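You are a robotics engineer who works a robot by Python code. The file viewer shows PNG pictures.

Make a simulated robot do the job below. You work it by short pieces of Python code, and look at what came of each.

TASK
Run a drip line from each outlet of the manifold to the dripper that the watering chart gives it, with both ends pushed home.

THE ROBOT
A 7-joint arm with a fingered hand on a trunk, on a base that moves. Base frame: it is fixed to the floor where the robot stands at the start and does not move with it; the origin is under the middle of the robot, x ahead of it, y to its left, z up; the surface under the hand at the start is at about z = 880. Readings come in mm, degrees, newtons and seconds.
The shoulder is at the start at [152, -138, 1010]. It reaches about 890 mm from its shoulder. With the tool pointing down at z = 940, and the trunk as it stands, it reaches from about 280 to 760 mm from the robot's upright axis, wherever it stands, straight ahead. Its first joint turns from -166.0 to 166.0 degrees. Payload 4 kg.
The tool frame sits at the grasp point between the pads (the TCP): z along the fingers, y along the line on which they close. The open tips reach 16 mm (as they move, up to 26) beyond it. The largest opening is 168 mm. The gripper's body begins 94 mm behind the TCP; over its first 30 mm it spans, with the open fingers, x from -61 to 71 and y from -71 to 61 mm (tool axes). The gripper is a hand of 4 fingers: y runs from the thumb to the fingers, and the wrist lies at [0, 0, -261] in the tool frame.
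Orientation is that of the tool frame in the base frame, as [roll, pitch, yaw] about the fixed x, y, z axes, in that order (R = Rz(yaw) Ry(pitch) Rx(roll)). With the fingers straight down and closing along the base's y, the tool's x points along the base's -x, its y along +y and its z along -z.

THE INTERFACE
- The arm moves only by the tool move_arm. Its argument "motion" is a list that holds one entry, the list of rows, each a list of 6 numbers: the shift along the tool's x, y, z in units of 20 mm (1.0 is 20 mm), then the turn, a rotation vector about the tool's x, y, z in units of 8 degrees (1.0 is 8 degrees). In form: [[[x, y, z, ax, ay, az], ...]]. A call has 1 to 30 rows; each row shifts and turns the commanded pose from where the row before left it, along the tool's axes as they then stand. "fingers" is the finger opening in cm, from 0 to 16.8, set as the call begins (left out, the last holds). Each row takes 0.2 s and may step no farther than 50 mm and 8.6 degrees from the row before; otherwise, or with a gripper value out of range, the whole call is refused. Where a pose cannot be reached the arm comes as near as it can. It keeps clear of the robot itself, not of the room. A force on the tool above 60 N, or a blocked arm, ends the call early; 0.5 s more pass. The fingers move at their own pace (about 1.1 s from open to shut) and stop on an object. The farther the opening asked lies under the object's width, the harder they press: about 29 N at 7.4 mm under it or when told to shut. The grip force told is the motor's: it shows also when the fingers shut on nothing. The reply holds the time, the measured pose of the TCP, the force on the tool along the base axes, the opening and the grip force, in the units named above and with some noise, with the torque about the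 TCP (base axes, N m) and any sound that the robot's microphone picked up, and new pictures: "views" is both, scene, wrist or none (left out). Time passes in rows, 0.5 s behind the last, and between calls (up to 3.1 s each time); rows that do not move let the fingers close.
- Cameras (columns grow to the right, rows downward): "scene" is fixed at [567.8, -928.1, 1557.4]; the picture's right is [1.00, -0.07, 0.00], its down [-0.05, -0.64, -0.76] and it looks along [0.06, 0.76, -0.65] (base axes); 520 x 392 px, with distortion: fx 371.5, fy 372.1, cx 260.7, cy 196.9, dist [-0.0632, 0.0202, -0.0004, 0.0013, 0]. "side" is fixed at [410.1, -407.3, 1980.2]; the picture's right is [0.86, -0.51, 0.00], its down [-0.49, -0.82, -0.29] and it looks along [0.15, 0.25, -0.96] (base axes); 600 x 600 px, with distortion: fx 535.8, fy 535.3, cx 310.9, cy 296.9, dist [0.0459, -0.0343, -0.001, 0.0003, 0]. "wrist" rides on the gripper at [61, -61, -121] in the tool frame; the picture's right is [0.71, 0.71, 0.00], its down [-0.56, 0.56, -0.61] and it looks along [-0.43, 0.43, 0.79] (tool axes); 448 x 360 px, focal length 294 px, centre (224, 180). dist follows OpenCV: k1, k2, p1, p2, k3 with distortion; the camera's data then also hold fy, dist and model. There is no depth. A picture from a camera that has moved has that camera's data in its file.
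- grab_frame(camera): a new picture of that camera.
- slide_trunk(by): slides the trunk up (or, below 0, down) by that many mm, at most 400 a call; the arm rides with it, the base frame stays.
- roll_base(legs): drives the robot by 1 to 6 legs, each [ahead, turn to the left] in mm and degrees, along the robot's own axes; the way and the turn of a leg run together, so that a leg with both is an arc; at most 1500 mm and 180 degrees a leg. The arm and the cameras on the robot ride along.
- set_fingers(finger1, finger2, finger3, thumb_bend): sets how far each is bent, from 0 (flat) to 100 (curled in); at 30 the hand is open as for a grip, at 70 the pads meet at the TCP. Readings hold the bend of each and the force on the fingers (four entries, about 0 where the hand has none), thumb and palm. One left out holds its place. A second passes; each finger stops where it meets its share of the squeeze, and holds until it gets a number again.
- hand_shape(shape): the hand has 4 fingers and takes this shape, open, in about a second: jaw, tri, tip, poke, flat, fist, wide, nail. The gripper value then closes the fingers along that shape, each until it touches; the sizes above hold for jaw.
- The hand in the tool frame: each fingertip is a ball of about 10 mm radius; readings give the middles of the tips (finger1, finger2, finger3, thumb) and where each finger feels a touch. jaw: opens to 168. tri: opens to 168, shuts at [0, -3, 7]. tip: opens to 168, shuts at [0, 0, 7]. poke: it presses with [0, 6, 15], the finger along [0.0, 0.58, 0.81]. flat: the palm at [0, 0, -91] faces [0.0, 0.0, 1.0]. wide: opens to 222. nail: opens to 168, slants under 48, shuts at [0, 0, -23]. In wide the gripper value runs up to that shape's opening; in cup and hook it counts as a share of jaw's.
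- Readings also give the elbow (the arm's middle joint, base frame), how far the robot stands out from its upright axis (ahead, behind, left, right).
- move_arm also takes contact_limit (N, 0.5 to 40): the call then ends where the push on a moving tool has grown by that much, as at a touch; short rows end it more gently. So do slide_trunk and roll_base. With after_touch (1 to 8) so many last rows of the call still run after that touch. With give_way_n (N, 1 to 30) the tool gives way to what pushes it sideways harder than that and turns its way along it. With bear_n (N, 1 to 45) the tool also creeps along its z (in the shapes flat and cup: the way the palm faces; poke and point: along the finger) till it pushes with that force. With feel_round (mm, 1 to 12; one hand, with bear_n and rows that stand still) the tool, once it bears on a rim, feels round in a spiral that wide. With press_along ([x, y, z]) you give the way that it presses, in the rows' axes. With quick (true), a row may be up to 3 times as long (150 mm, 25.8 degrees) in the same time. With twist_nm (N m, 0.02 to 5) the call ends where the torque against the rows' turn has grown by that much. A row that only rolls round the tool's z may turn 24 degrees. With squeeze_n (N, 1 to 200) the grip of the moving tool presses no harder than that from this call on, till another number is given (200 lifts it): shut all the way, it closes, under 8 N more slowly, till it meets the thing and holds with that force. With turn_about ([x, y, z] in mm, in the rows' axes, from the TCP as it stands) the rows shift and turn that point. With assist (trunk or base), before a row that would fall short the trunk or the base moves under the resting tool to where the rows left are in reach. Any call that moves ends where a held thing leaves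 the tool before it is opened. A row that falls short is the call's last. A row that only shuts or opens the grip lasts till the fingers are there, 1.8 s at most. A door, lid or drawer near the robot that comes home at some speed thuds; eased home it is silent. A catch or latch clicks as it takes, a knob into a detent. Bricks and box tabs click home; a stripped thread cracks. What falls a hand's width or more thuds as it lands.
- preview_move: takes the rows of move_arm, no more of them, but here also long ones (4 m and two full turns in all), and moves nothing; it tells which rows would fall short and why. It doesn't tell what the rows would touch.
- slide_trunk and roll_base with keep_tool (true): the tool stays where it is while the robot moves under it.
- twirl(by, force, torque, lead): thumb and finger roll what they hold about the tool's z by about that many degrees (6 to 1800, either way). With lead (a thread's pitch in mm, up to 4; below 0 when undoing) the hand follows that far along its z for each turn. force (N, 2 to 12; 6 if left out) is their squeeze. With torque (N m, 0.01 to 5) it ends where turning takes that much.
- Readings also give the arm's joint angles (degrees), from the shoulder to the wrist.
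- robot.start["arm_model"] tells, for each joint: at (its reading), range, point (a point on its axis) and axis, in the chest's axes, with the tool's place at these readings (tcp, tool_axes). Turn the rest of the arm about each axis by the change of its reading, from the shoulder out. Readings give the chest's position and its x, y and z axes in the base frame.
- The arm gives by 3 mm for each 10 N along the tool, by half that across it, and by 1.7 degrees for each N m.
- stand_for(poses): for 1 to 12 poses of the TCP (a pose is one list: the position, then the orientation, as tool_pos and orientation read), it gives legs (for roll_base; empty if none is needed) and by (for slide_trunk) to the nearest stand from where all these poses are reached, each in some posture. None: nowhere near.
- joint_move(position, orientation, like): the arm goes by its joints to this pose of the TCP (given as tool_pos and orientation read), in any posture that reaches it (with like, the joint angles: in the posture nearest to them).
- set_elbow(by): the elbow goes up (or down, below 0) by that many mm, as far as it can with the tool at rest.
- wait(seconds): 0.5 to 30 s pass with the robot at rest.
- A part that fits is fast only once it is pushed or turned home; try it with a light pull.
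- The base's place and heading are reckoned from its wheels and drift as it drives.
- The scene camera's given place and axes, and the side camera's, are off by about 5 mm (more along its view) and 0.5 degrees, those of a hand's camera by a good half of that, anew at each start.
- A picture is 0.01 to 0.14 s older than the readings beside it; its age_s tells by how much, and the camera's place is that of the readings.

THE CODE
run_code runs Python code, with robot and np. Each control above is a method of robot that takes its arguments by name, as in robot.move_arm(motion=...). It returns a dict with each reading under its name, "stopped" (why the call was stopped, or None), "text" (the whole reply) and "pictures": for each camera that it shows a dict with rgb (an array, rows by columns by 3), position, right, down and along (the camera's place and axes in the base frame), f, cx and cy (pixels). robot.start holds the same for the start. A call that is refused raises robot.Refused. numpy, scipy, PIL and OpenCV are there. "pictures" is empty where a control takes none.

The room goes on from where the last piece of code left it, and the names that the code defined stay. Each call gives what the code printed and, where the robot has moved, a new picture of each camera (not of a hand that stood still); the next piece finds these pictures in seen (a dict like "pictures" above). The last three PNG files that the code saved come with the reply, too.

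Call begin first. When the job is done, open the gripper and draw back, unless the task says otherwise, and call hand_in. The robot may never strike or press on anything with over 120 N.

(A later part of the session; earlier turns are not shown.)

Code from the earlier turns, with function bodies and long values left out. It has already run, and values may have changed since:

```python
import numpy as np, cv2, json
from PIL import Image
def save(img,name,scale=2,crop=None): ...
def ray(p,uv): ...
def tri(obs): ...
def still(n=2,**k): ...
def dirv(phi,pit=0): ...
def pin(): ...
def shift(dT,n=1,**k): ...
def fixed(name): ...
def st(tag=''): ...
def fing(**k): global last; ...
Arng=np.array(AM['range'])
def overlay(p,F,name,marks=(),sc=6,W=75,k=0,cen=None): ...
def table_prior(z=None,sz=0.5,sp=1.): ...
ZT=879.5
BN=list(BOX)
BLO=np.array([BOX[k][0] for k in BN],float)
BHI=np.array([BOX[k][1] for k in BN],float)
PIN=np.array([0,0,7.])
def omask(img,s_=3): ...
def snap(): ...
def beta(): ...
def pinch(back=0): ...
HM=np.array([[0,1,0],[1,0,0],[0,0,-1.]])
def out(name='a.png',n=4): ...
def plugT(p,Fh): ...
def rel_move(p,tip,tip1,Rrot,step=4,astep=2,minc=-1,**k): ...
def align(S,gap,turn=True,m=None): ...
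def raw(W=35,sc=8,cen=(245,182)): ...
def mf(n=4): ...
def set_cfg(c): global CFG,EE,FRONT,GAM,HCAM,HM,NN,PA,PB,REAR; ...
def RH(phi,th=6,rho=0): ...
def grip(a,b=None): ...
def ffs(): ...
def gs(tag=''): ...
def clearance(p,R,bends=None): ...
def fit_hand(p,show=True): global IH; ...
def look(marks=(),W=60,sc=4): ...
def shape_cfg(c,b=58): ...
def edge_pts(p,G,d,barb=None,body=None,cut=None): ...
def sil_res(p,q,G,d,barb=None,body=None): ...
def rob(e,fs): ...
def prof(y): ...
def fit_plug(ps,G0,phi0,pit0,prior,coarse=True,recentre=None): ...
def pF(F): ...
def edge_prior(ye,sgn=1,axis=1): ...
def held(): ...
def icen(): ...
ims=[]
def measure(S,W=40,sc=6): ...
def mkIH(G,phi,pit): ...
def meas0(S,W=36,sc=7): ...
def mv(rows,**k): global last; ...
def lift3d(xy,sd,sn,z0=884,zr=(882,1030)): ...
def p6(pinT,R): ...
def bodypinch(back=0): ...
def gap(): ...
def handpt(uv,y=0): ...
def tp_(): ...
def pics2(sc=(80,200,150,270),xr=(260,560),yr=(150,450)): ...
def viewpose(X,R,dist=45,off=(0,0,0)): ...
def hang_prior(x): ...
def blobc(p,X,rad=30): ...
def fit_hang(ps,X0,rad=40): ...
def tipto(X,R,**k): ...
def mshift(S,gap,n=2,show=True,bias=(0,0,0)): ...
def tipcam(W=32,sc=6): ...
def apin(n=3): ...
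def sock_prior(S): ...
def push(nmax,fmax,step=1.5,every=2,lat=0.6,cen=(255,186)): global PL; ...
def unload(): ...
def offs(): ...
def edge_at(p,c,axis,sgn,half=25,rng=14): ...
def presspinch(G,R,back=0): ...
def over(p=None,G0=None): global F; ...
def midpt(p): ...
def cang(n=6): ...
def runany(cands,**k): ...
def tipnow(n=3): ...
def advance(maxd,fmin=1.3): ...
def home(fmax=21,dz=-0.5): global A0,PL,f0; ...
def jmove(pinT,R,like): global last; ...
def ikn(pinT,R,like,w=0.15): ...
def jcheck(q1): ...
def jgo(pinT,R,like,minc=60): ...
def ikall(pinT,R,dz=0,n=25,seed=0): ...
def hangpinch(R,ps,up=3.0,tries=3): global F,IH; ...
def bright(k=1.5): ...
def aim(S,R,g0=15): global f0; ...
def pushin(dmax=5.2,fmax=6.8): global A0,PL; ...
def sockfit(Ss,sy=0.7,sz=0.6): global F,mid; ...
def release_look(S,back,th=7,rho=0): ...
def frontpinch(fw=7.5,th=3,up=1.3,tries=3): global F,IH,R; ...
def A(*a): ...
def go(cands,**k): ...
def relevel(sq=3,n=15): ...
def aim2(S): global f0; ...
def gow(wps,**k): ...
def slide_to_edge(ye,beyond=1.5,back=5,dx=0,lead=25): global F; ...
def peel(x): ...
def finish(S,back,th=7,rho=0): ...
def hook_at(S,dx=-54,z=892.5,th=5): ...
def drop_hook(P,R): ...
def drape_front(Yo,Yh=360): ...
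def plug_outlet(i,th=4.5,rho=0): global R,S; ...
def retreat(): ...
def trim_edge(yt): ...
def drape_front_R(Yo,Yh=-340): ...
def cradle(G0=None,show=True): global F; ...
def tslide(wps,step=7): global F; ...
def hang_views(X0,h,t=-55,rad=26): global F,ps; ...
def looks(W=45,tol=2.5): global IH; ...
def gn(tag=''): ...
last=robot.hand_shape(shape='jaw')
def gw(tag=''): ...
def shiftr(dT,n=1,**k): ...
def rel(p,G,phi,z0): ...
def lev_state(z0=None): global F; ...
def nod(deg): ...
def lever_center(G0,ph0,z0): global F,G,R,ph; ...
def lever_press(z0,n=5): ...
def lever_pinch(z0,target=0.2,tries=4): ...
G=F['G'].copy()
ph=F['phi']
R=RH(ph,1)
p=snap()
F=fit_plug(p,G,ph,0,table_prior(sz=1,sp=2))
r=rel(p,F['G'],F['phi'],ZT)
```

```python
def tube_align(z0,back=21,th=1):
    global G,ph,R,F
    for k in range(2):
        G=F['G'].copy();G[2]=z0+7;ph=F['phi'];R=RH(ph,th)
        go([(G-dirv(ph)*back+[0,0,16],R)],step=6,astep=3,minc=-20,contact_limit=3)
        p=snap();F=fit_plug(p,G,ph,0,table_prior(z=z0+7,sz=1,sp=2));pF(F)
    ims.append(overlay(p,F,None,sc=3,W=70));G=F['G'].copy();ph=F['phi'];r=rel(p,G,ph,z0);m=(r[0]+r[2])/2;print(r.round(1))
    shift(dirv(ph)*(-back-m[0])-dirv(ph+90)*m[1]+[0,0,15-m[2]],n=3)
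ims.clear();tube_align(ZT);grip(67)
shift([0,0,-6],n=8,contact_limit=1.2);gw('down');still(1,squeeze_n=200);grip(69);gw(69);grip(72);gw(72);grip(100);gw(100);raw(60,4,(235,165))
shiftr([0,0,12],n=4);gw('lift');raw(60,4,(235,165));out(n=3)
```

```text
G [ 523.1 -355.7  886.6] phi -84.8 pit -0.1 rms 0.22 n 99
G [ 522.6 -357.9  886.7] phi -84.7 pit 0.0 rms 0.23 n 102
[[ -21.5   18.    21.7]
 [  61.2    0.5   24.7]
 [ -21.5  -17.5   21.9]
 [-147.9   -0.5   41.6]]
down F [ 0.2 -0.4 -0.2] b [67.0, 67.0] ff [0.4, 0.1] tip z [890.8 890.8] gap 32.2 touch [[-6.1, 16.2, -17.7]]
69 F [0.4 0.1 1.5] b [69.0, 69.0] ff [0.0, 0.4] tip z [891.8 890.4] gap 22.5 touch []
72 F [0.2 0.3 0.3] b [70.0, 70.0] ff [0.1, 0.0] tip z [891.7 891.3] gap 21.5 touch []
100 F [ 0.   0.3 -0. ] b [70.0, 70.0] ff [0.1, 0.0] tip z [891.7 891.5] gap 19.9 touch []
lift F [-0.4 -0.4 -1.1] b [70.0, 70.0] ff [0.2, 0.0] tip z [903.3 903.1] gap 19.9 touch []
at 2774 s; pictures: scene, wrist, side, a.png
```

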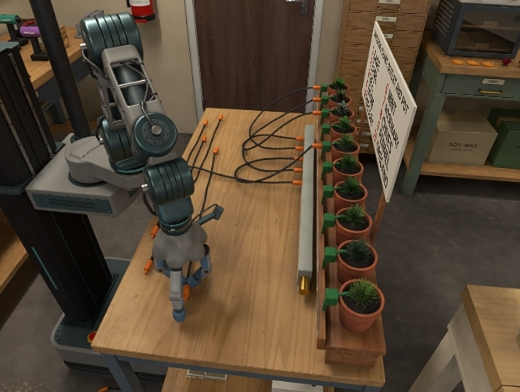

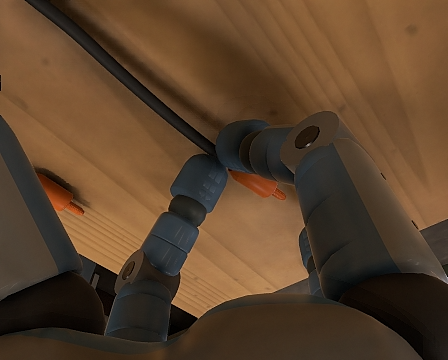

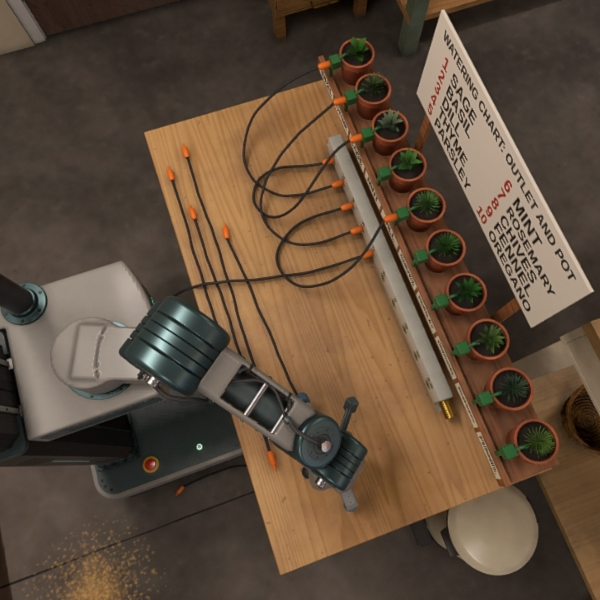

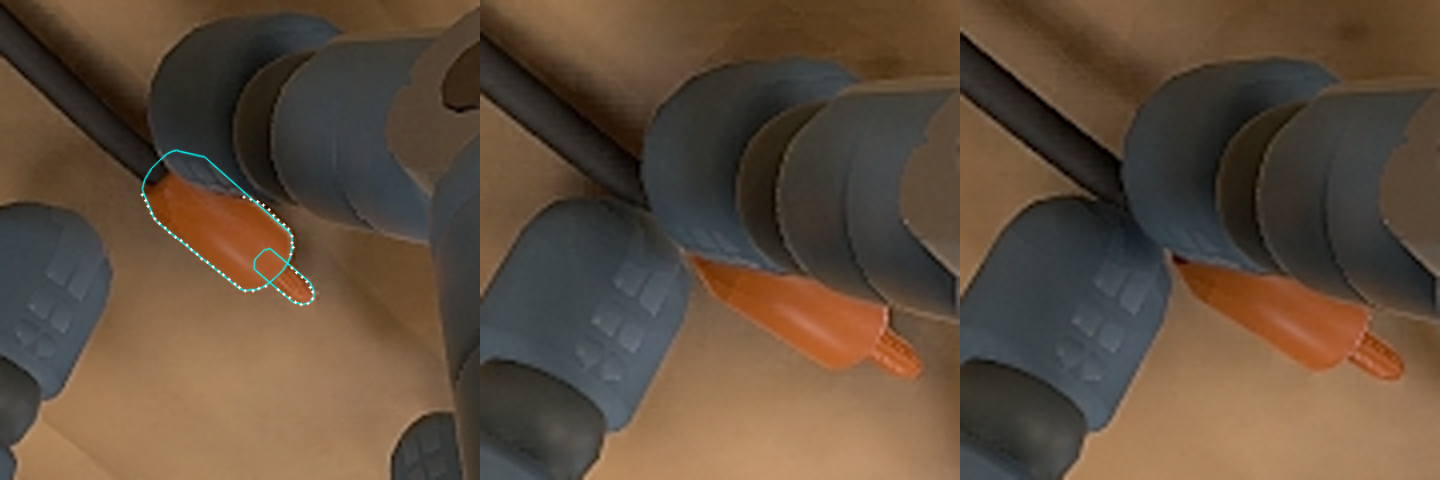

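```python
def tipuv():
    p=snap();m,f=omask(p['rgb']);n,lab,s_,cen=cv2.connectedComponentsWithStats(m);c=(cen[1:]+.5)/3-.5
    k=np.argmin(np.linalg.norm(c-[255,183],axis=1)+1e3*(s_[1:,4]<500));return c[k].round(1),int(s_[1+k,4]/9),gap()[0]
ims.clear();print(tipuv());shiftr([0,0,20],n=4)
for i in range(3): robot.wait(seconds=6);print(tipuv())
raw(60,4,(235,165));u=tipuv()
if u[2]>18:
    go([(pin()+[0,10,45],RH(ph,15))],step=10);print(tipuv())
    for i in range(3): robot.wait(seconds=8);print(tipuv())
    raw(60,4,(235,165))
out(n=3)
```

```text
(array([258.3, 184.6]), 740, 19.9)
(array([258.5, 184.8]), 745, 19.9)
(array([258.5, 184.8]), 746, 19.9)
(array([258.5, 184.8]), 743, 19.9)
(array([258.3, 184.9]), 723, 19.9)
(array([258.2, 184.9]), 721, 19.9)
(array([258.1, 184.8]), 717, 19.9)
(array([258.3, 184.9]), 725, 19.9)
at 2822 s; pictures: scene, wrist, side, a.png
```

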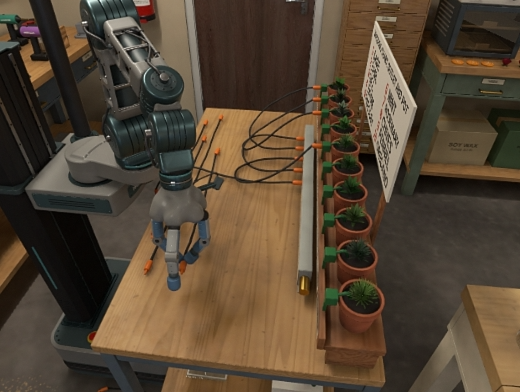

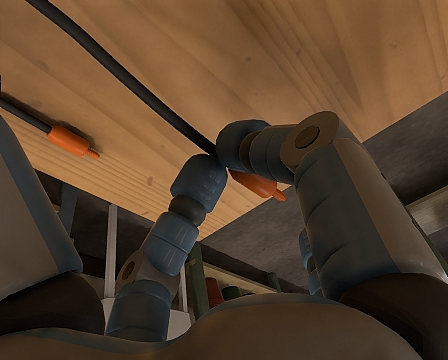

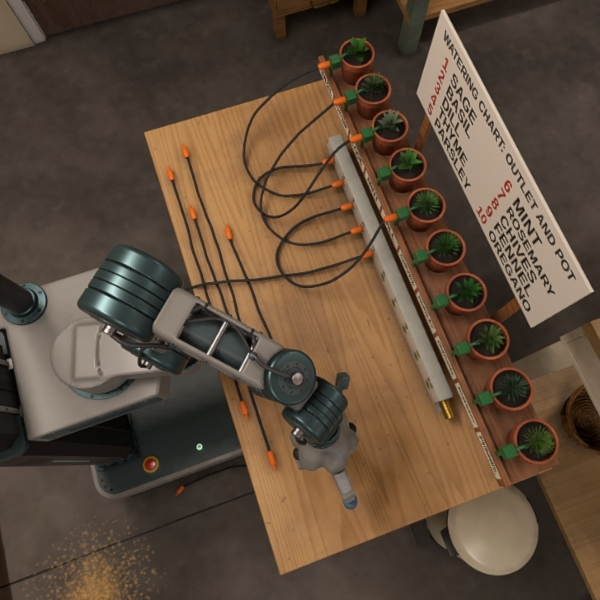

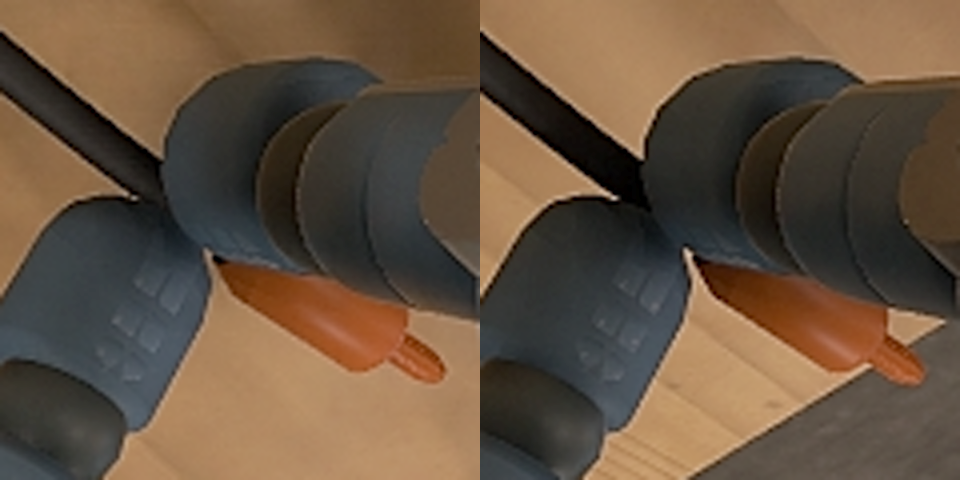

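```python
go([(A(523,-338,930),RH(ph,5)),(A(523,-338,894),RH(ph,1))],step=8,minc=-20,contact_limit=3);grip(66);grip(60);shiftr([0,0,70],n=6)
fing(finger1=45,finger3=45);shape_cfg('F',60);st()
sd=fixed('side');sn=fixed('scene')
def onplane(p,uv,z): c,v=ray(p,uv);return (c+v*(z-c[2])/v[2]).round()
print('base corner, 2 cams',tri([(sd,(97,492)),(sn,(56,330))]),'estop',tri([(sd,(151,464.5)),(sn,(93,337))]))
for z in (250,300): print(z,[onplane(sd,u,z) for u in ((118,498),(180,477),(243,453),(93,470))])
for P in (A(35,-258,12),A(35,-300,12),A(35,-340,12),A(35,-380,12),A(150,-400,12)):
    for h,rho in ((180,0),(180,-20),(180,-33)):
        print(P,h,rho,robot.stand_for(poses=[p6(P,RH(h,0,rho))])['text'].replace('\n',' | ')[:100])
```

```text
pin [ 522.  -338.9  963.5] F [ 0.2 -0.2  0.1] bend [60.0, 100.0, 60.0, 0.0] ff [0.1, 0.1, 0.0, 0.0, 0.0, 0.0] j [22, 30, 8, 112, 1, 59, 31] chest 1088.7  
base corner, 2 cams (array([-133.8, -181.5,  285.7]), [10.3, 10.3]) estop (array([  12.9, -164.9,  248.6]), [3.2, 3.2])
250 [array([-101., -222.,  250.]), array([  89., -229.,  250.]), array([ 291., -227.,  250.]), array([-153., -118.,  250.])]
300 [array([ -84., -225.,  300.]), array([ 101., -231.,  300.]), array([ 296., -230.,  300.]), array([-135., -124.,  300.])]
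[  35. -258.   12.] 180 0 legs: [[0.0, -45.0], [-106.1, 0.0], [0.0, 45.0]] | by: -400.0
[  35. -258.   12.] 180 -20 legs: [[0.0, -45.0], [-106.1, 0.0], [0.0, 45.0]] | by: -500.0
[  35. -258.   12.] 180 -33 legs: [[0.0, -45.0], [-106.1, 0.0], [0.0, 30.0]] | by: -500.0
[  35. -300.   12.] 180 0 legs: [[0.0, -45.0], [-106.1, 0.0], [0.0, 45.0]] | by: -400.0
[  35. -300.   12.] 180 -20 legs: [] | by: -500.0
[  35. -300.   12.] 180 -33 legs: [[-75.0, 0.0]] | by: -500.0
[  35. -340.   12.] 180 0 legs: [] | by: -500.0
[  35. -340.   12.] 180 -20 legs: [[-75.0, 0.0]] | by: -500.0
[  35. -340.   12.] 180 -33 legs: [[-75.0, 0.0], [0.0, -15.0]] | by: -500.0
[  35. -380.   12.] 180 0 legs: [] | by: -500.0
[  35. -380.   12.] 180 -20 legs: [[0.0, -90.0], [75.0, 0.0], [0.0, 90.0]] | by: -500.0
[  35. -380.   12.] 180 -33 legs: [[0.0, 26.6], [-167.7, 0.0], [0.0, -26.6]] | by: -500.0
[ 150. -400.   12.] 180 0 legs: [] | by: -400.0
[ 150. -400.   12.] 180 -20 legs: [[0.0, -90.0], [75.0, 0.0], [0.0, 90.0]] | by: -500.0
[ 150. -400.   12.] 180 -33 legs: [[0.0, 26.6], [-167.7, 0.0], [0.0, -26.6]] | by: -500.0
at 2838 s; pictures: scene, wrist, side
```

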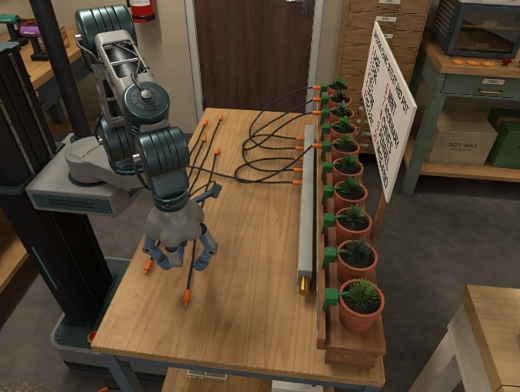

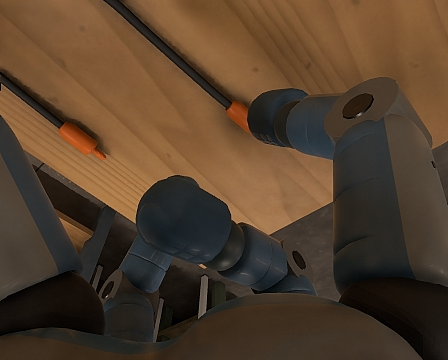

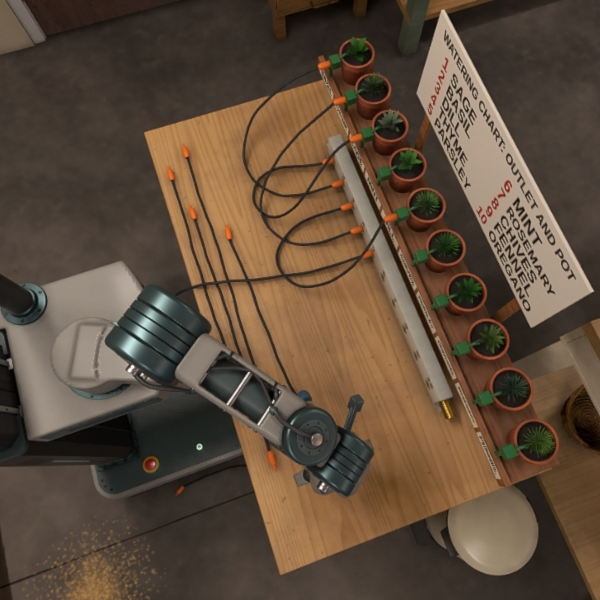

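```python
go([(A(420,-430,1020),RH(-90,0)),(A(220,-470,1020),RH(-90,0))],step=35);grip(25);SV=[]
for P,h,t in ((A(200,-470,800),-90,0),(A(170,-470,720),-20,15),(A(170,-470,720),45,15)):
    try: go([(P,RH(h,t))],step=30,minc=30);robot.wait(seconds=0.5);SV.append(snap());st()
    except RuntimeError as e: print(str(e)[:200])
Image.fromarray(np.hstack([cv2.resize(np.clip(p['rgb']*1.5,0,255).astype(np.uint8),None,fx=1.4,fy=1.4,interpolation=cv2.INTER_CUBIC) for p in SV])).save('a.png')
```

```text
pin [ 198.2 -467.4  800.8] F [ 0.4 -0.1  0.2] bend [25.0, 100.0, 25.0, 0.0] ff [0.0, 0.1, 0.1, 0.0, 0.0, 0.0] j [55, 45, 30, 121, 0, 30, -10] chest 1088.7  
 pin [ 170.5 -469.5  720. ] F [-0.2 -0.1  0.6] bend [25.0, 100.0, 25.0, 0.0] ff [0.0, 0.0, 0.1, 0.0, 0.1, 0.0] j [73, 41, 45, 123, -15, 12, -91] chest 1088.7  
 pin [ 169.3 -469.7  719.7] F [ 0.1  0.1 -0.3] bend [25.0, 100.0, 25.0, 0.0] ff [0.0, 0.0, 0.0, 0.0, 0.1, 0.1] j [80, 23, 50, 109, -10, 34, -144] chest 1088.7
at 2851 s; pictures: scene, wrist, side, a.png
```

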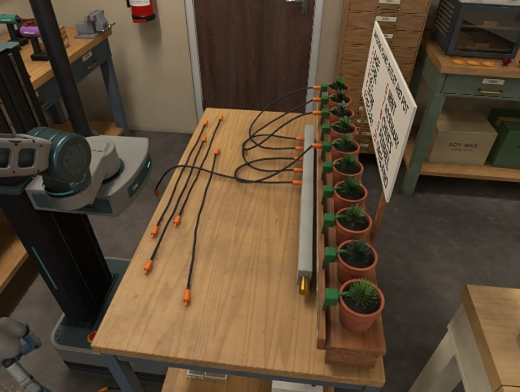

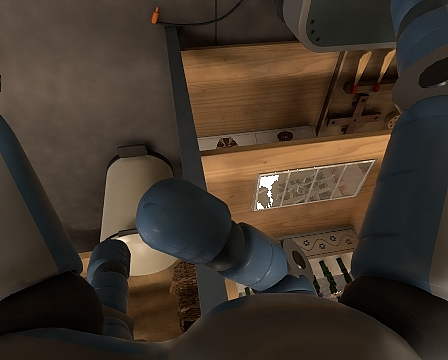

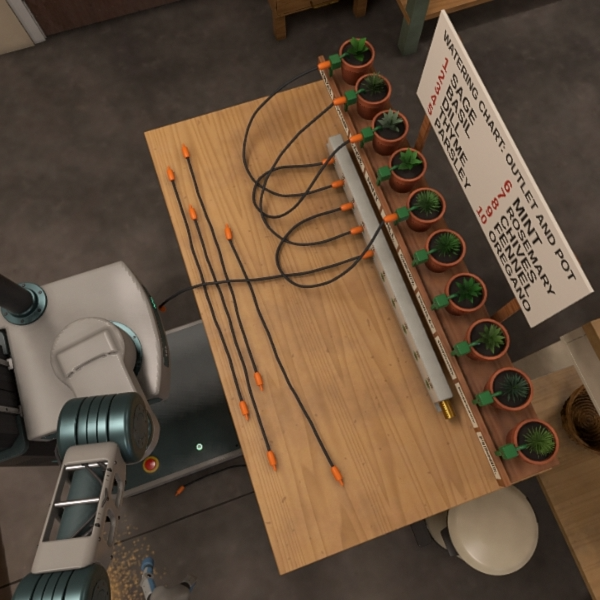

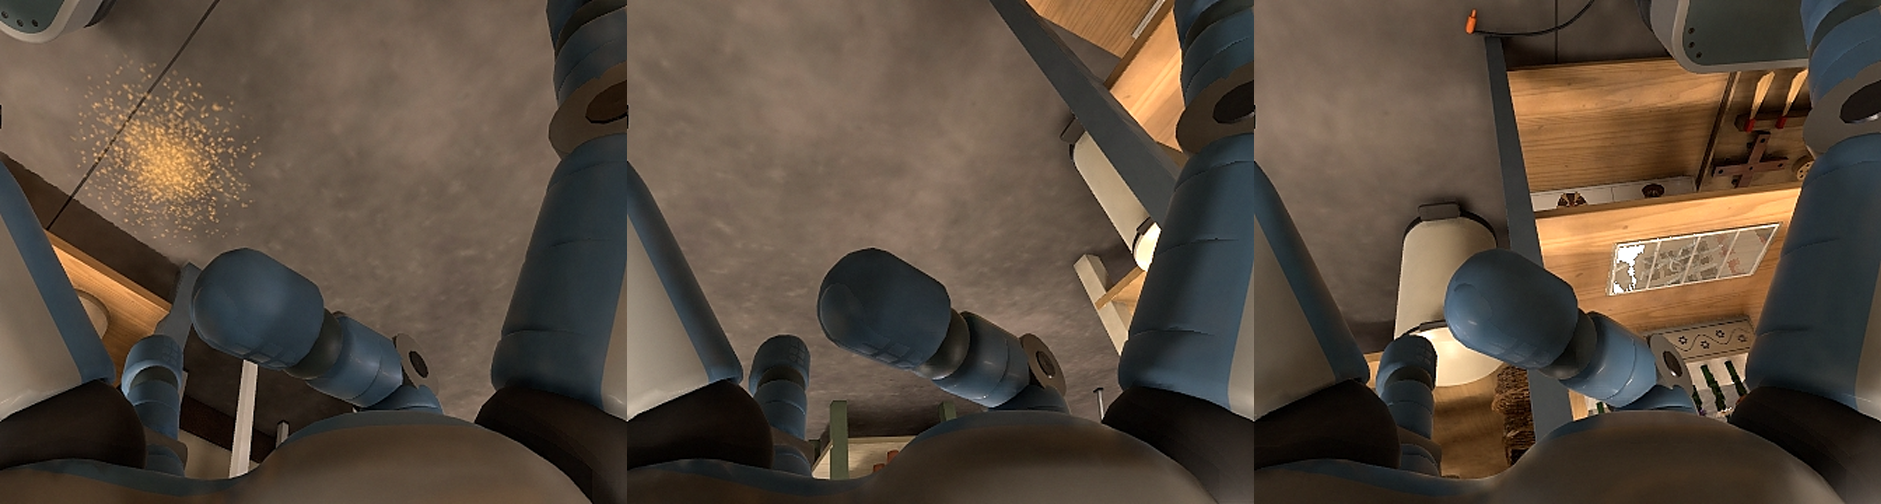

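```python
p=SV[-1];print('plug',onplane(p,(155,15),7),'rear',onplane(p,(154,23),7),'tube',[onplane(p,u,3) for u in ((180,26),(215,21),(240,3))],'leg foot',onplane(p,(167,26),0),onplane(p,(177,26),0))
for P,h,t in ((A(190,-470,680),45,-8),(A(230,-560,680),90,-5),(A(130,-480,680),140,-10)):
    try: go([(P,RH(h,t))],step=30,minc=30);robot.wait(seconds=0.5);SV.append(snap());st()
    except RuntimeError as e: print(str(e)[:200])
Image.fromarray(np.hstack([cv2.resize(np.clip(p['rgb']*1.5,0,255).astype(np.uint8),None,fx=1.4,fy=1.4,interpolation=cv2.INTER_CUBIC) for p in SV[3:]])).save('a.png')
```

```text
plug [ 346. -510.    7.] rear [ 365. -516.    7.] tube [array([ 377., -450.,    3.]), array([ 370., -357.,    3.]), array([ 329., -291.,    3.])] leg foot [ 377. -484.    0.] [ 378. -458.    0.]
 pin [ 191.2 -469.1  680.5] F [-0.4  0.1 -0. ] bend [25.0, 100.0, 25.0, 0.0] ff [0.0, 0.0, 0.0, 0.0, 0.0, 0.0] j [67, 24, 51, 124, 5, 0, -136] chest 1088.7  
 pin [ 229.8 -560.   678.7] F [ 0.5 -0.3  0.4] bend [25.0, 100.0, 25.0, 0.0] ff [0.0, 0.1, 0.0, 0.1, 0.0, 0.1] j [82, 1, 57, 102, 1, 16, -174] chest 1088.7  
   no: would fall short: row 3, 4, 5, 6, 7, 8, 9 (row 3: the arm would meet the robot's body; short by 13.0 mm and 5.
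would fall short: row 3, 4, 5, 6, 7, 8, 9 (row 3: the arm would meet the robot's body; short by 13.0 mm and 5.0 degrees; another posture of the arm reaches the last pose; with assist the robot looks f
at 2856 s; pictures: scene, wrist, side, a.png
```

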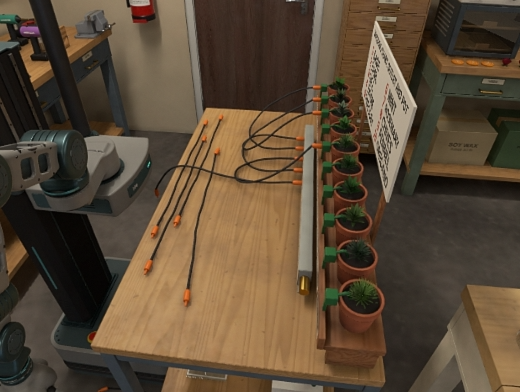

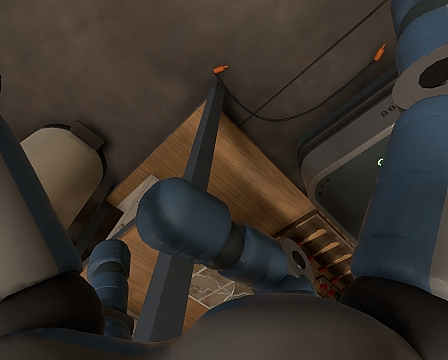

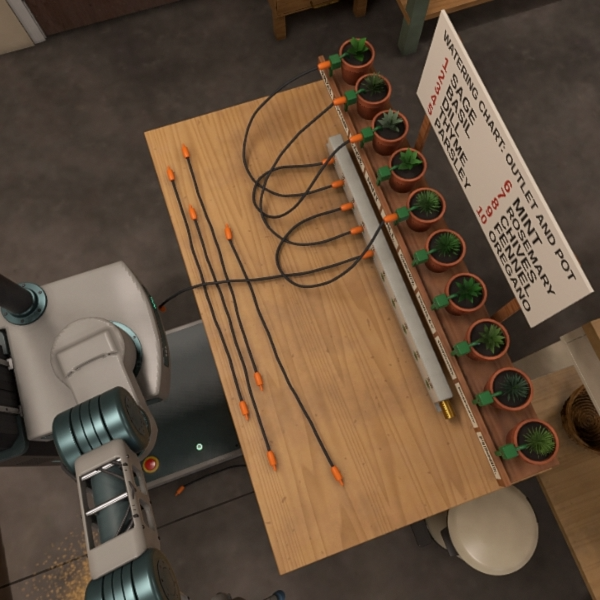

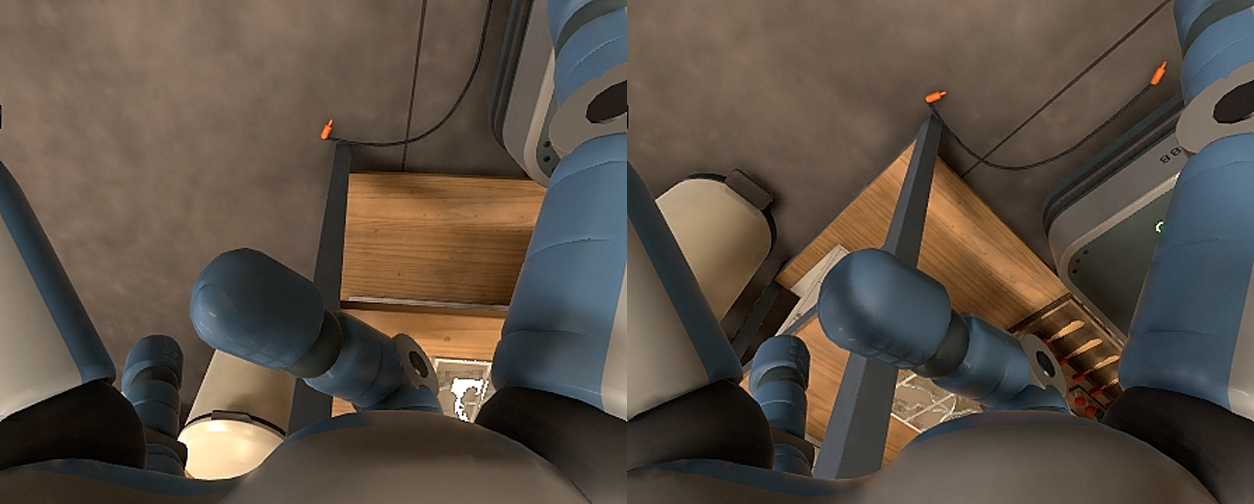

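```python
a,b,c=SV[2],SV[3],SV[4]
def U2(x,y,k): return (np.array([x-627*k,y])+.5)/1.4-.5
print('B plug',tri([(a,(154.5,18)),(b,U2(327,130,0)),(c,U2(934,98,1))]))
print('leg foot front-right',tri([(a,(166,27)),(b,U2(335,141,0)),(c,U2(925,116,1))]))
print('leg foot front-left',onplane(b,U2(351,143,0),0),onplane(c,U2(941,122,1),0))
print('A plug',onplane(c,U2(1158,74,1),7))
print('tube',[onplane(b,U2(x,y,0),3) for x,y in ((345,140),(380,145),(420,138),(455,108),(480,50))])
print('shelf front edge by height',[(z,onplane(b,U2(420,174,0),z),onplane(a,(230,45),z),onplane(c,U2(985,187,1),z)) for z in (100,150,200)])
sd=fixed('side');sn=fixed('scene')
print('e plug',tri([(sd,(163,307)),(sn,(157,191))]))
for z in (980,1010): print('carriage',z,[onplane(sd,u,z) for u in ((120,262),(148,290),(162,325),(168,365),(166,397))])
print(tri([(sd,(120,262)),(sn,(151,137))]))
Image.fromarray(np.hstack([cv2.resize(sn['rgb'][120:240,90:210],(720,720),interpolation=cv2.INTER_CUBIC),cv2.resize(sd['rgb'][250:410,90:250],(720,720),interpolation=cv2.INTER_CUBIC)])).save('a.png')
```

```text
B plug (array([ 349.4, -510.1,   14. ]), [2.7, 2.8, 0.7])
leg foot front-right (array([ 394.7, -490.5,  -43.9]), [4.1, 8.7, 6.8])
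leg foot front-left [ 376. -460.    0.] [ 375. -467.    0.]
A plug [  35. -262.    7.]
tube [array([ 369., -472.,    3.]), array([ 377., -403.,    3.]), array([ 360., -327.,    3.]), array([ 302., -271.,    3.]), array([ 204., -247.,    3.])]
shelf front edge by height [(100, array([ 396., -333.,  100.]), array([ 392., -334.,  100.]), array([ 375., -341.,  100.])), (150, array([ 377., -342.,  150.]), array([ 369., -345.,  150.]), array([ 361., -360.,  150.])), (200, array([ 357., -350.,  200.]), array([ 347., -356.,  200.]), array([ 346., -378.,  200.]))]
e plug (array([267.8, 124.8, 757.7]), [0.6, 0.6])
carriage 980 [array([251., 162., 980.]), array([288.,  87., 980.]), array([295.,   9., 980.]), array([286., -69., 980.]), array([ 267., -125.,  980.])]
carriage 1010 [array([ 258.,  147., 1010.]), array([ 294.,   75., 1010.]), array([ 301.,   -1., 1010.]), array([ 292.,  -77., 1010.]), array([ 273., -131., 1010.])]
(array([246.9, 191.1, 927.5]), [8.2, 8.2])
at 2856 s; pictures: a.png
```

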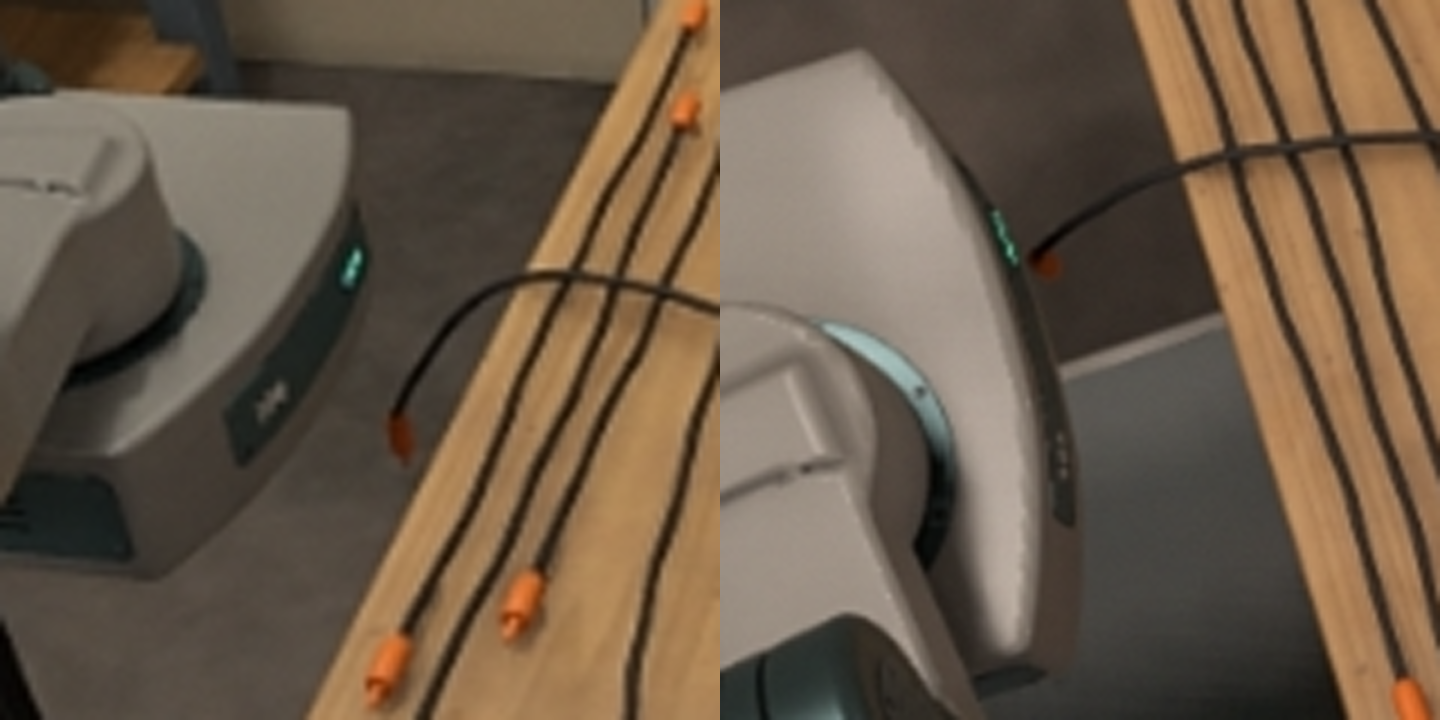

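```python
import inspect
print(PIN,BN,BLO,BHI,Arng)
p=snap();st()
sn=fixed('scene');sd=fixed('side')
save(sn['rgb'],'a.png',2);save(sd['rgb'],'b.png',2);save(p['rgb'],'c.png',2)
print(last['text'])
```

```text
[0. 0. 7.] ['manifold', 'inlet', 'flange', 'rail', 'table', 'pots', 'chart', 'drp1', 'drp2', 'drp3', 'drp4', 'drp5', 'drp6', 'drp7', 'drp8', 'drp9', 'drp10'] [[ 753.7 -302.   870. ]
 [ 756.  -345.   870. ]
 [ 753.   318.   870. ]
 [ 790.  -478.   946. ]
 [ 361.  -490.   840. ]
 [ 820.  -462.   960. ]
 [ 903.  -250.  1080. ]
 [ 797.7  424.9  980.8]
 [ 797.7  330.   980.8]
 [ 797.7  235.   980.8]
 [ 797.7  140.1  980.8]
 [ 797.7   45.2  980.8]
 [ 797.7  -49.7  980.8]
 [ 797.7 -144.6  980.8]
 [ 797.7 -239.5  980.8]
 [ 797.7 -334.5  980.8]
 [ 797.7 -429.4  980.8]] [[ 787.   318.   937. ]
 [ 785.  -302.   922. ]
 [ 787.   340.   885. ]
 [ 915.   497.   984. ]
 [ 925.   510.   879.5]
 [ 905.   480.  1024. ]
 [ 925.   265.  1292. ]
 [ 847.7  446.9 1034.8]
 [ 847.7  352.  1034.8]
 [ 847.7  257.  1034.8]
 [ 847.7  162.1 1034.8]
 [ 847.7   67.2 1034.8]
 [ 847.7  -27.7 1034.8]
 [ 847.7 -122.6 1034.8]
 [ 847.7 -217.5 1034.8]
 [ 847.7 -312.5 1034.8]
 [ 847.7 -407.4 1034.8]] [[-164.  164.]
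 [-135.  135.]
 [ -84.  118.]
 [   2.  147.]
 [ -84.   84.]
 [-115.  115.]
 [-172.  172.]]
 pin [ 229.8 -560.   678.8] F [ 0.5 -0.6  0.4] bend [25.0, 100.0, 25.0, 0.0] ff [0.1, 0.1, 0.1, 0.0, 0.0, 0.1] j [82, 1, 57, 102, 1, 16, -174] chest 1088.7  
time: 2856.4
tool_pos: [117.2, -591.3, 686.0]
orientation: [-175.4, -0.1, 169.2]
contact_force: [0.4, 0.4, -0.4]
mean force: [0.35, -0.63, 0.39]
moment: [0.01, -0.04, 0.0]
gripper_width: 147.0
grip_force: 0.1
shape: fingers
bend: [25.0, 100.0, 25.0, 0.0]
finger forces: [0.1, 0.1, 0.1, 0.0, 0.0, 0.1]
fingertips: [[100.2, 0.0, 2.9], [-0.2, -24.4, -52.6], [-100.2, -0.5, 2.6], [-0.4, -125.8, -15.1]]
joint angles: [81.9, 1.3, 57.4, 101.9, 0.7, 16.1, -173.6]
elbow: [131.7, -437.8, 1203.0]
joints allow a turn about the tool's z of: [360.0, 0.0]
trunk travel left (down, up): [-574.0, 16.0]
robot x, y, heading: [101.4, -18.8, -11.1]
stands out: [262.0, 263.0, 267.0, 696.0]
chest position: [100.1, -19.8, 1088.7]
chest axes: [[0.9813, -0.1927, 0.0], [0.1927, 0.9813, 0.0002], [-0.0001, -0.0001, 1.0]]
stops so far: 1
at 2856 s; pictures: scene, wrist, side, a.png, b.png, c.png
```

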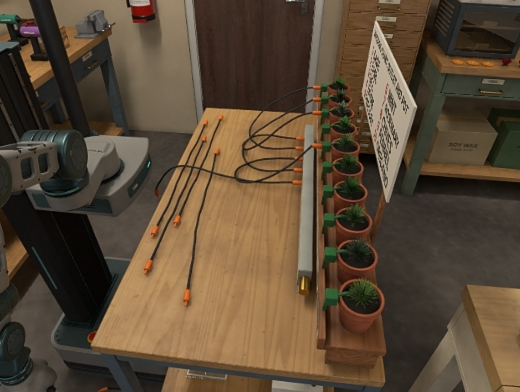

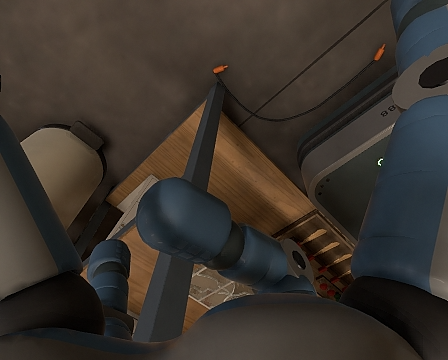

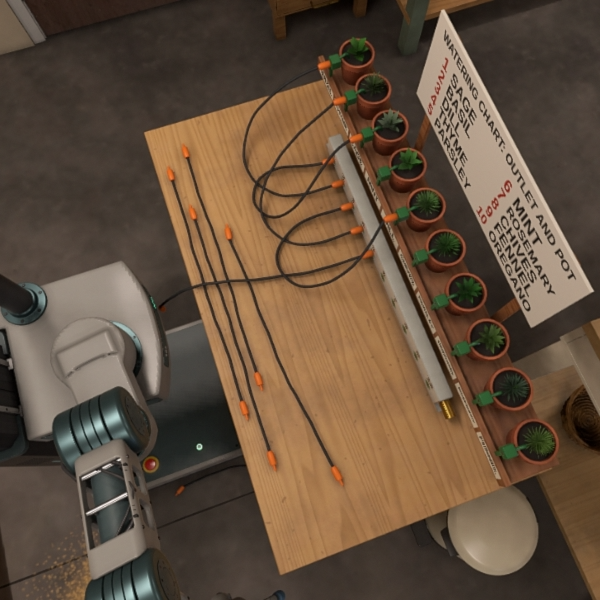

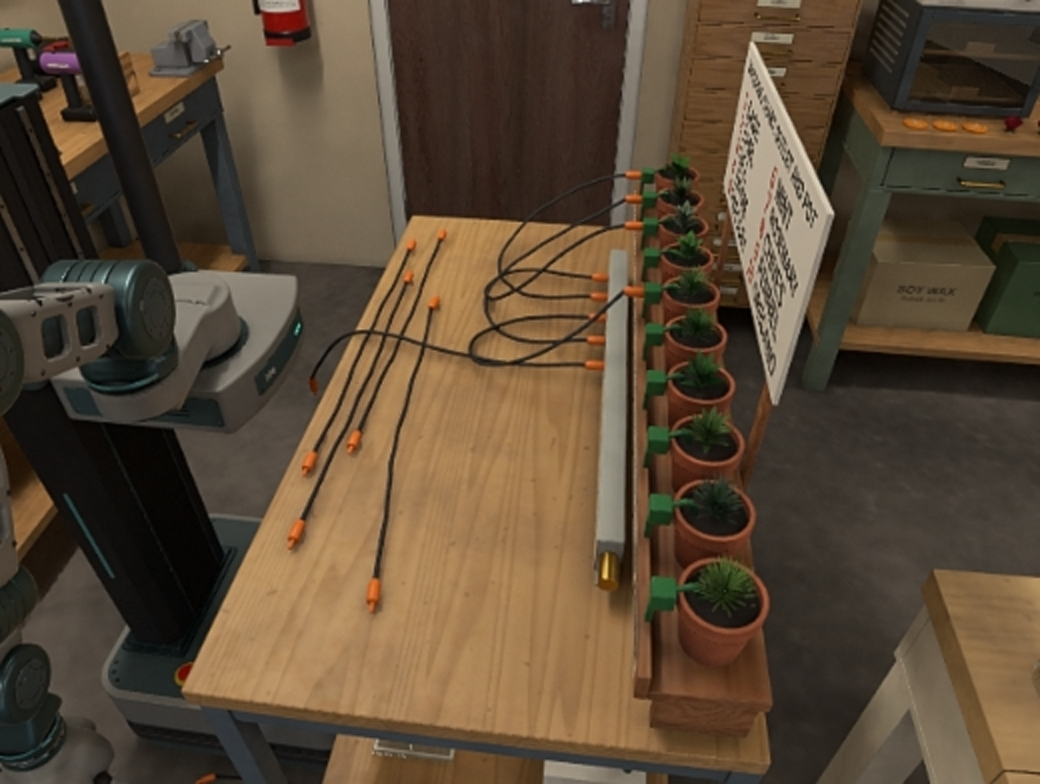

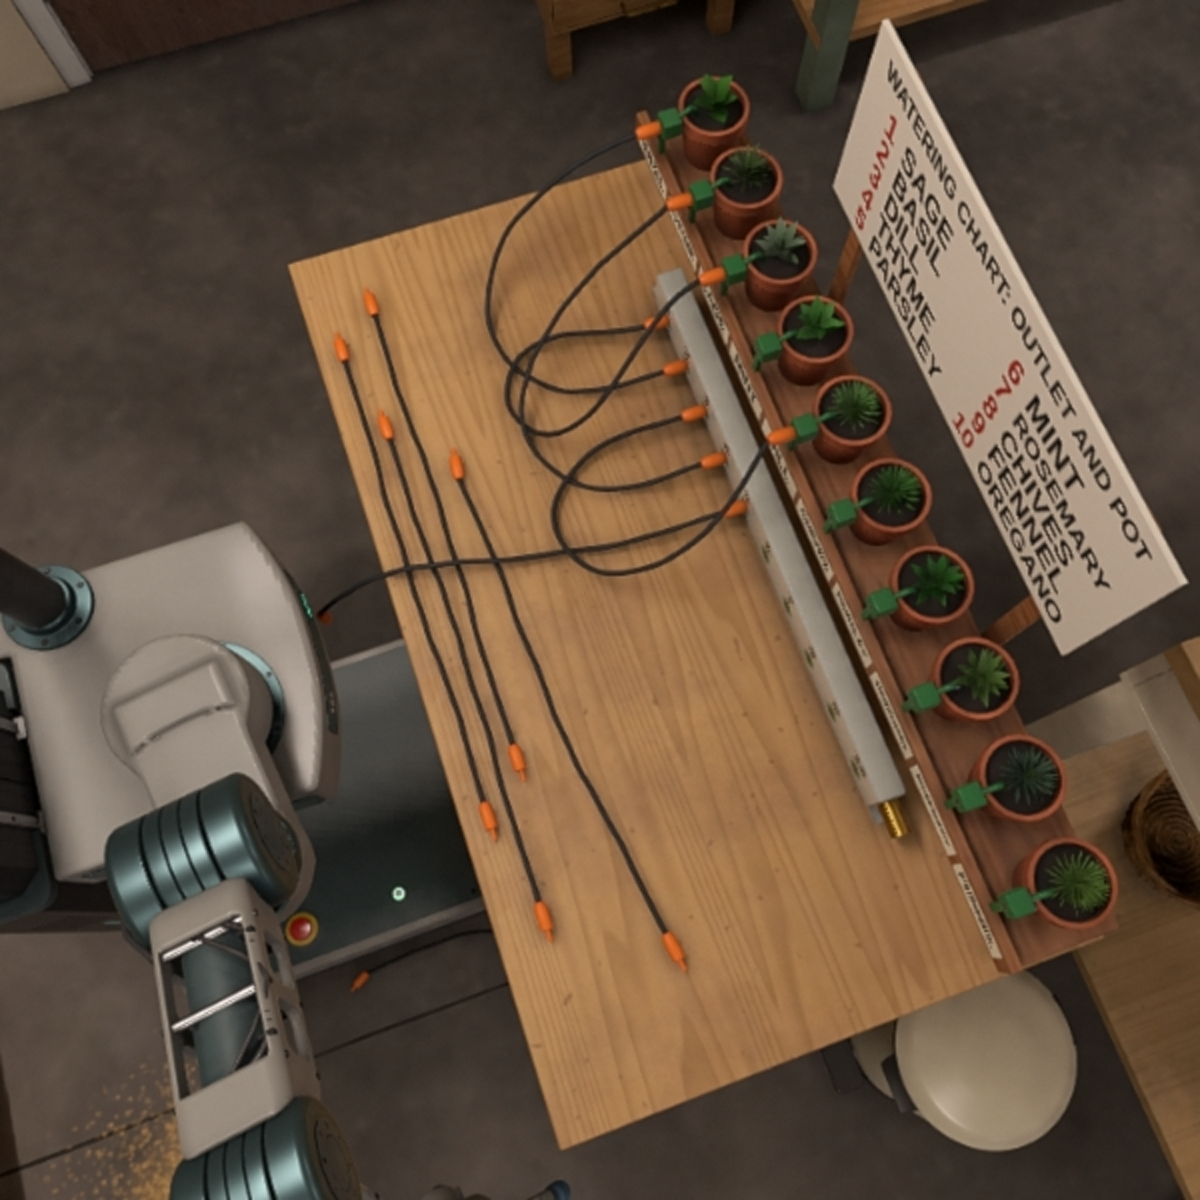

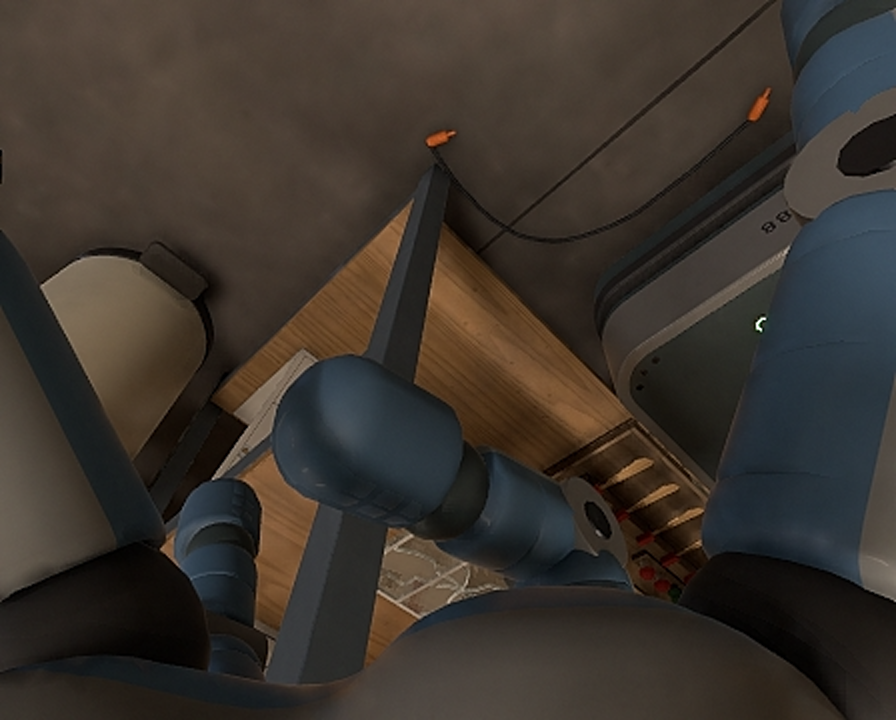

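```python
for dz in (-350,-400,-450,-500):
    print(dz, ikall(A(350,-510,12),RH(170,-25),dz=dz,n=12), ikall(A(150,-560,8),RH(180,0),dz=dz,n=12))
grip(58)
go([(A(160,-590,690),RH(90,0))],step=20,contact_limit=4)
for h in (20,-50,-120,-190):
    go([(A(160,-590,690),RH(h,0))],step=20,astep=8);st()
```

```text
-350 [] []
-400 [] []
-450 [(10, [75, 14, 108, 60, -25, 6, 104])] [(9, [88, 5, 109, 45, 0, 26, 87])]
-500 [(22, [68, 25, 96, 76, -25, 5, 100])] [(23, [82, 14, 95, 64, 0, 21, 85])]
 pin [ 158.9 -590.4  693.7] F [ 0.2 -0.1 -0.4] bend [57.0, 100.0, 57.0, 0.0] ff [0.0, 0.0, 0.0, 0.1, 0.1, 0.0] j [102, -16, 61, 88, 0, 31, -106] chest 1090.3  
 pin [ 158.9 -590.8  688. ] F [-0.2  0.2 -0.3] bend [57.0, 100.0, 57.0, 0.0] ff [0.1, 0.0, 0.0, 0.0, 0.1, 0.1] j [92, -2, 61, 89, 0, 30, -40] chest 1090.3  
 pin [ 159.3 -589.3  691.2] F [ 0.2  0.5 -0.9] bend [57.0, 100.0, 57.0, 0.0] ff [0.1, 0.0, 0.0, 0.0, 0.0, 0.0] j [85, 8, 61, 88, 0, 31, 27] chest 1090.7  
 pin [ 162.6 -589.8  689.3] F [-0.2 -0.2  0.1] bend [57.0, 100.0, 57.0, 0.0] ff [0.1, 0.1, 0.0, 0.0, 0.1, 0.0] j [75, 21, 62, 86, 0, 32, 94] chest 1090.7
at 2870 s; pictures: scene, wrist, side
```

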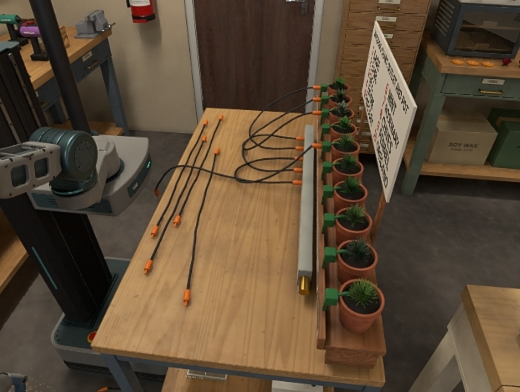

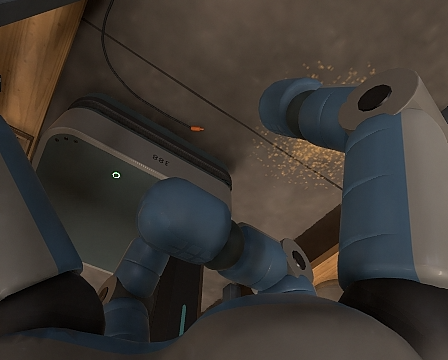

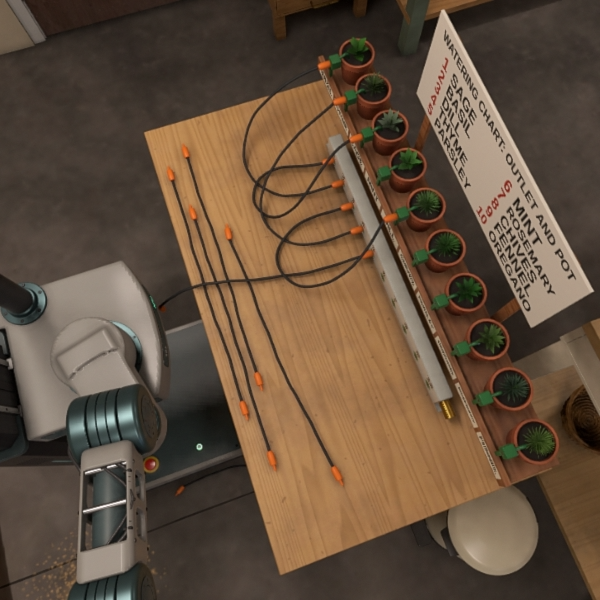

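```python
def trunk(by):
    global last
    last=robot.slide_trunk(by=by);st('trunk')
def two(name='a.png'):
    sn=fixed('scene')['rgb'][110:350,20:260];sd=fixed('side')['rgb'][190:430,40:280]
    return np.hstack([cv2.resize(x,(600,600),interpolation=cv2.INTER_CUBIC) for x in (sn,sd)])
trunk(-120);a=two();trunk(-70);b=two()
Image.fromarray(np.vstack([a,b])).save('a.png')
```

```text
trunk pin [ 162.2 -590.6  570.4] F [-0.1  0.3 -0.2] bend [57.0, 100.0, 57.0, 0.0] ff [0.0, 0.1, 0.1, 0.0, 0.1, 0.1] j [77, 18, 61, 87, 0, 32, 95] chest 968.4  
trunk pin [ 161.7 -591.6  500.1] F [0.5 0.3 0.1] bend [57.0, 100.0, 57.0, 0.0] ff [0.0, 0.0, 0.0, 0.0, 0.1, 0.0] j [77, 18, 62, 87, 0, 32, 94] chest 900.6
at 2874 s; pictures: scene, wrist, side, a.png
```

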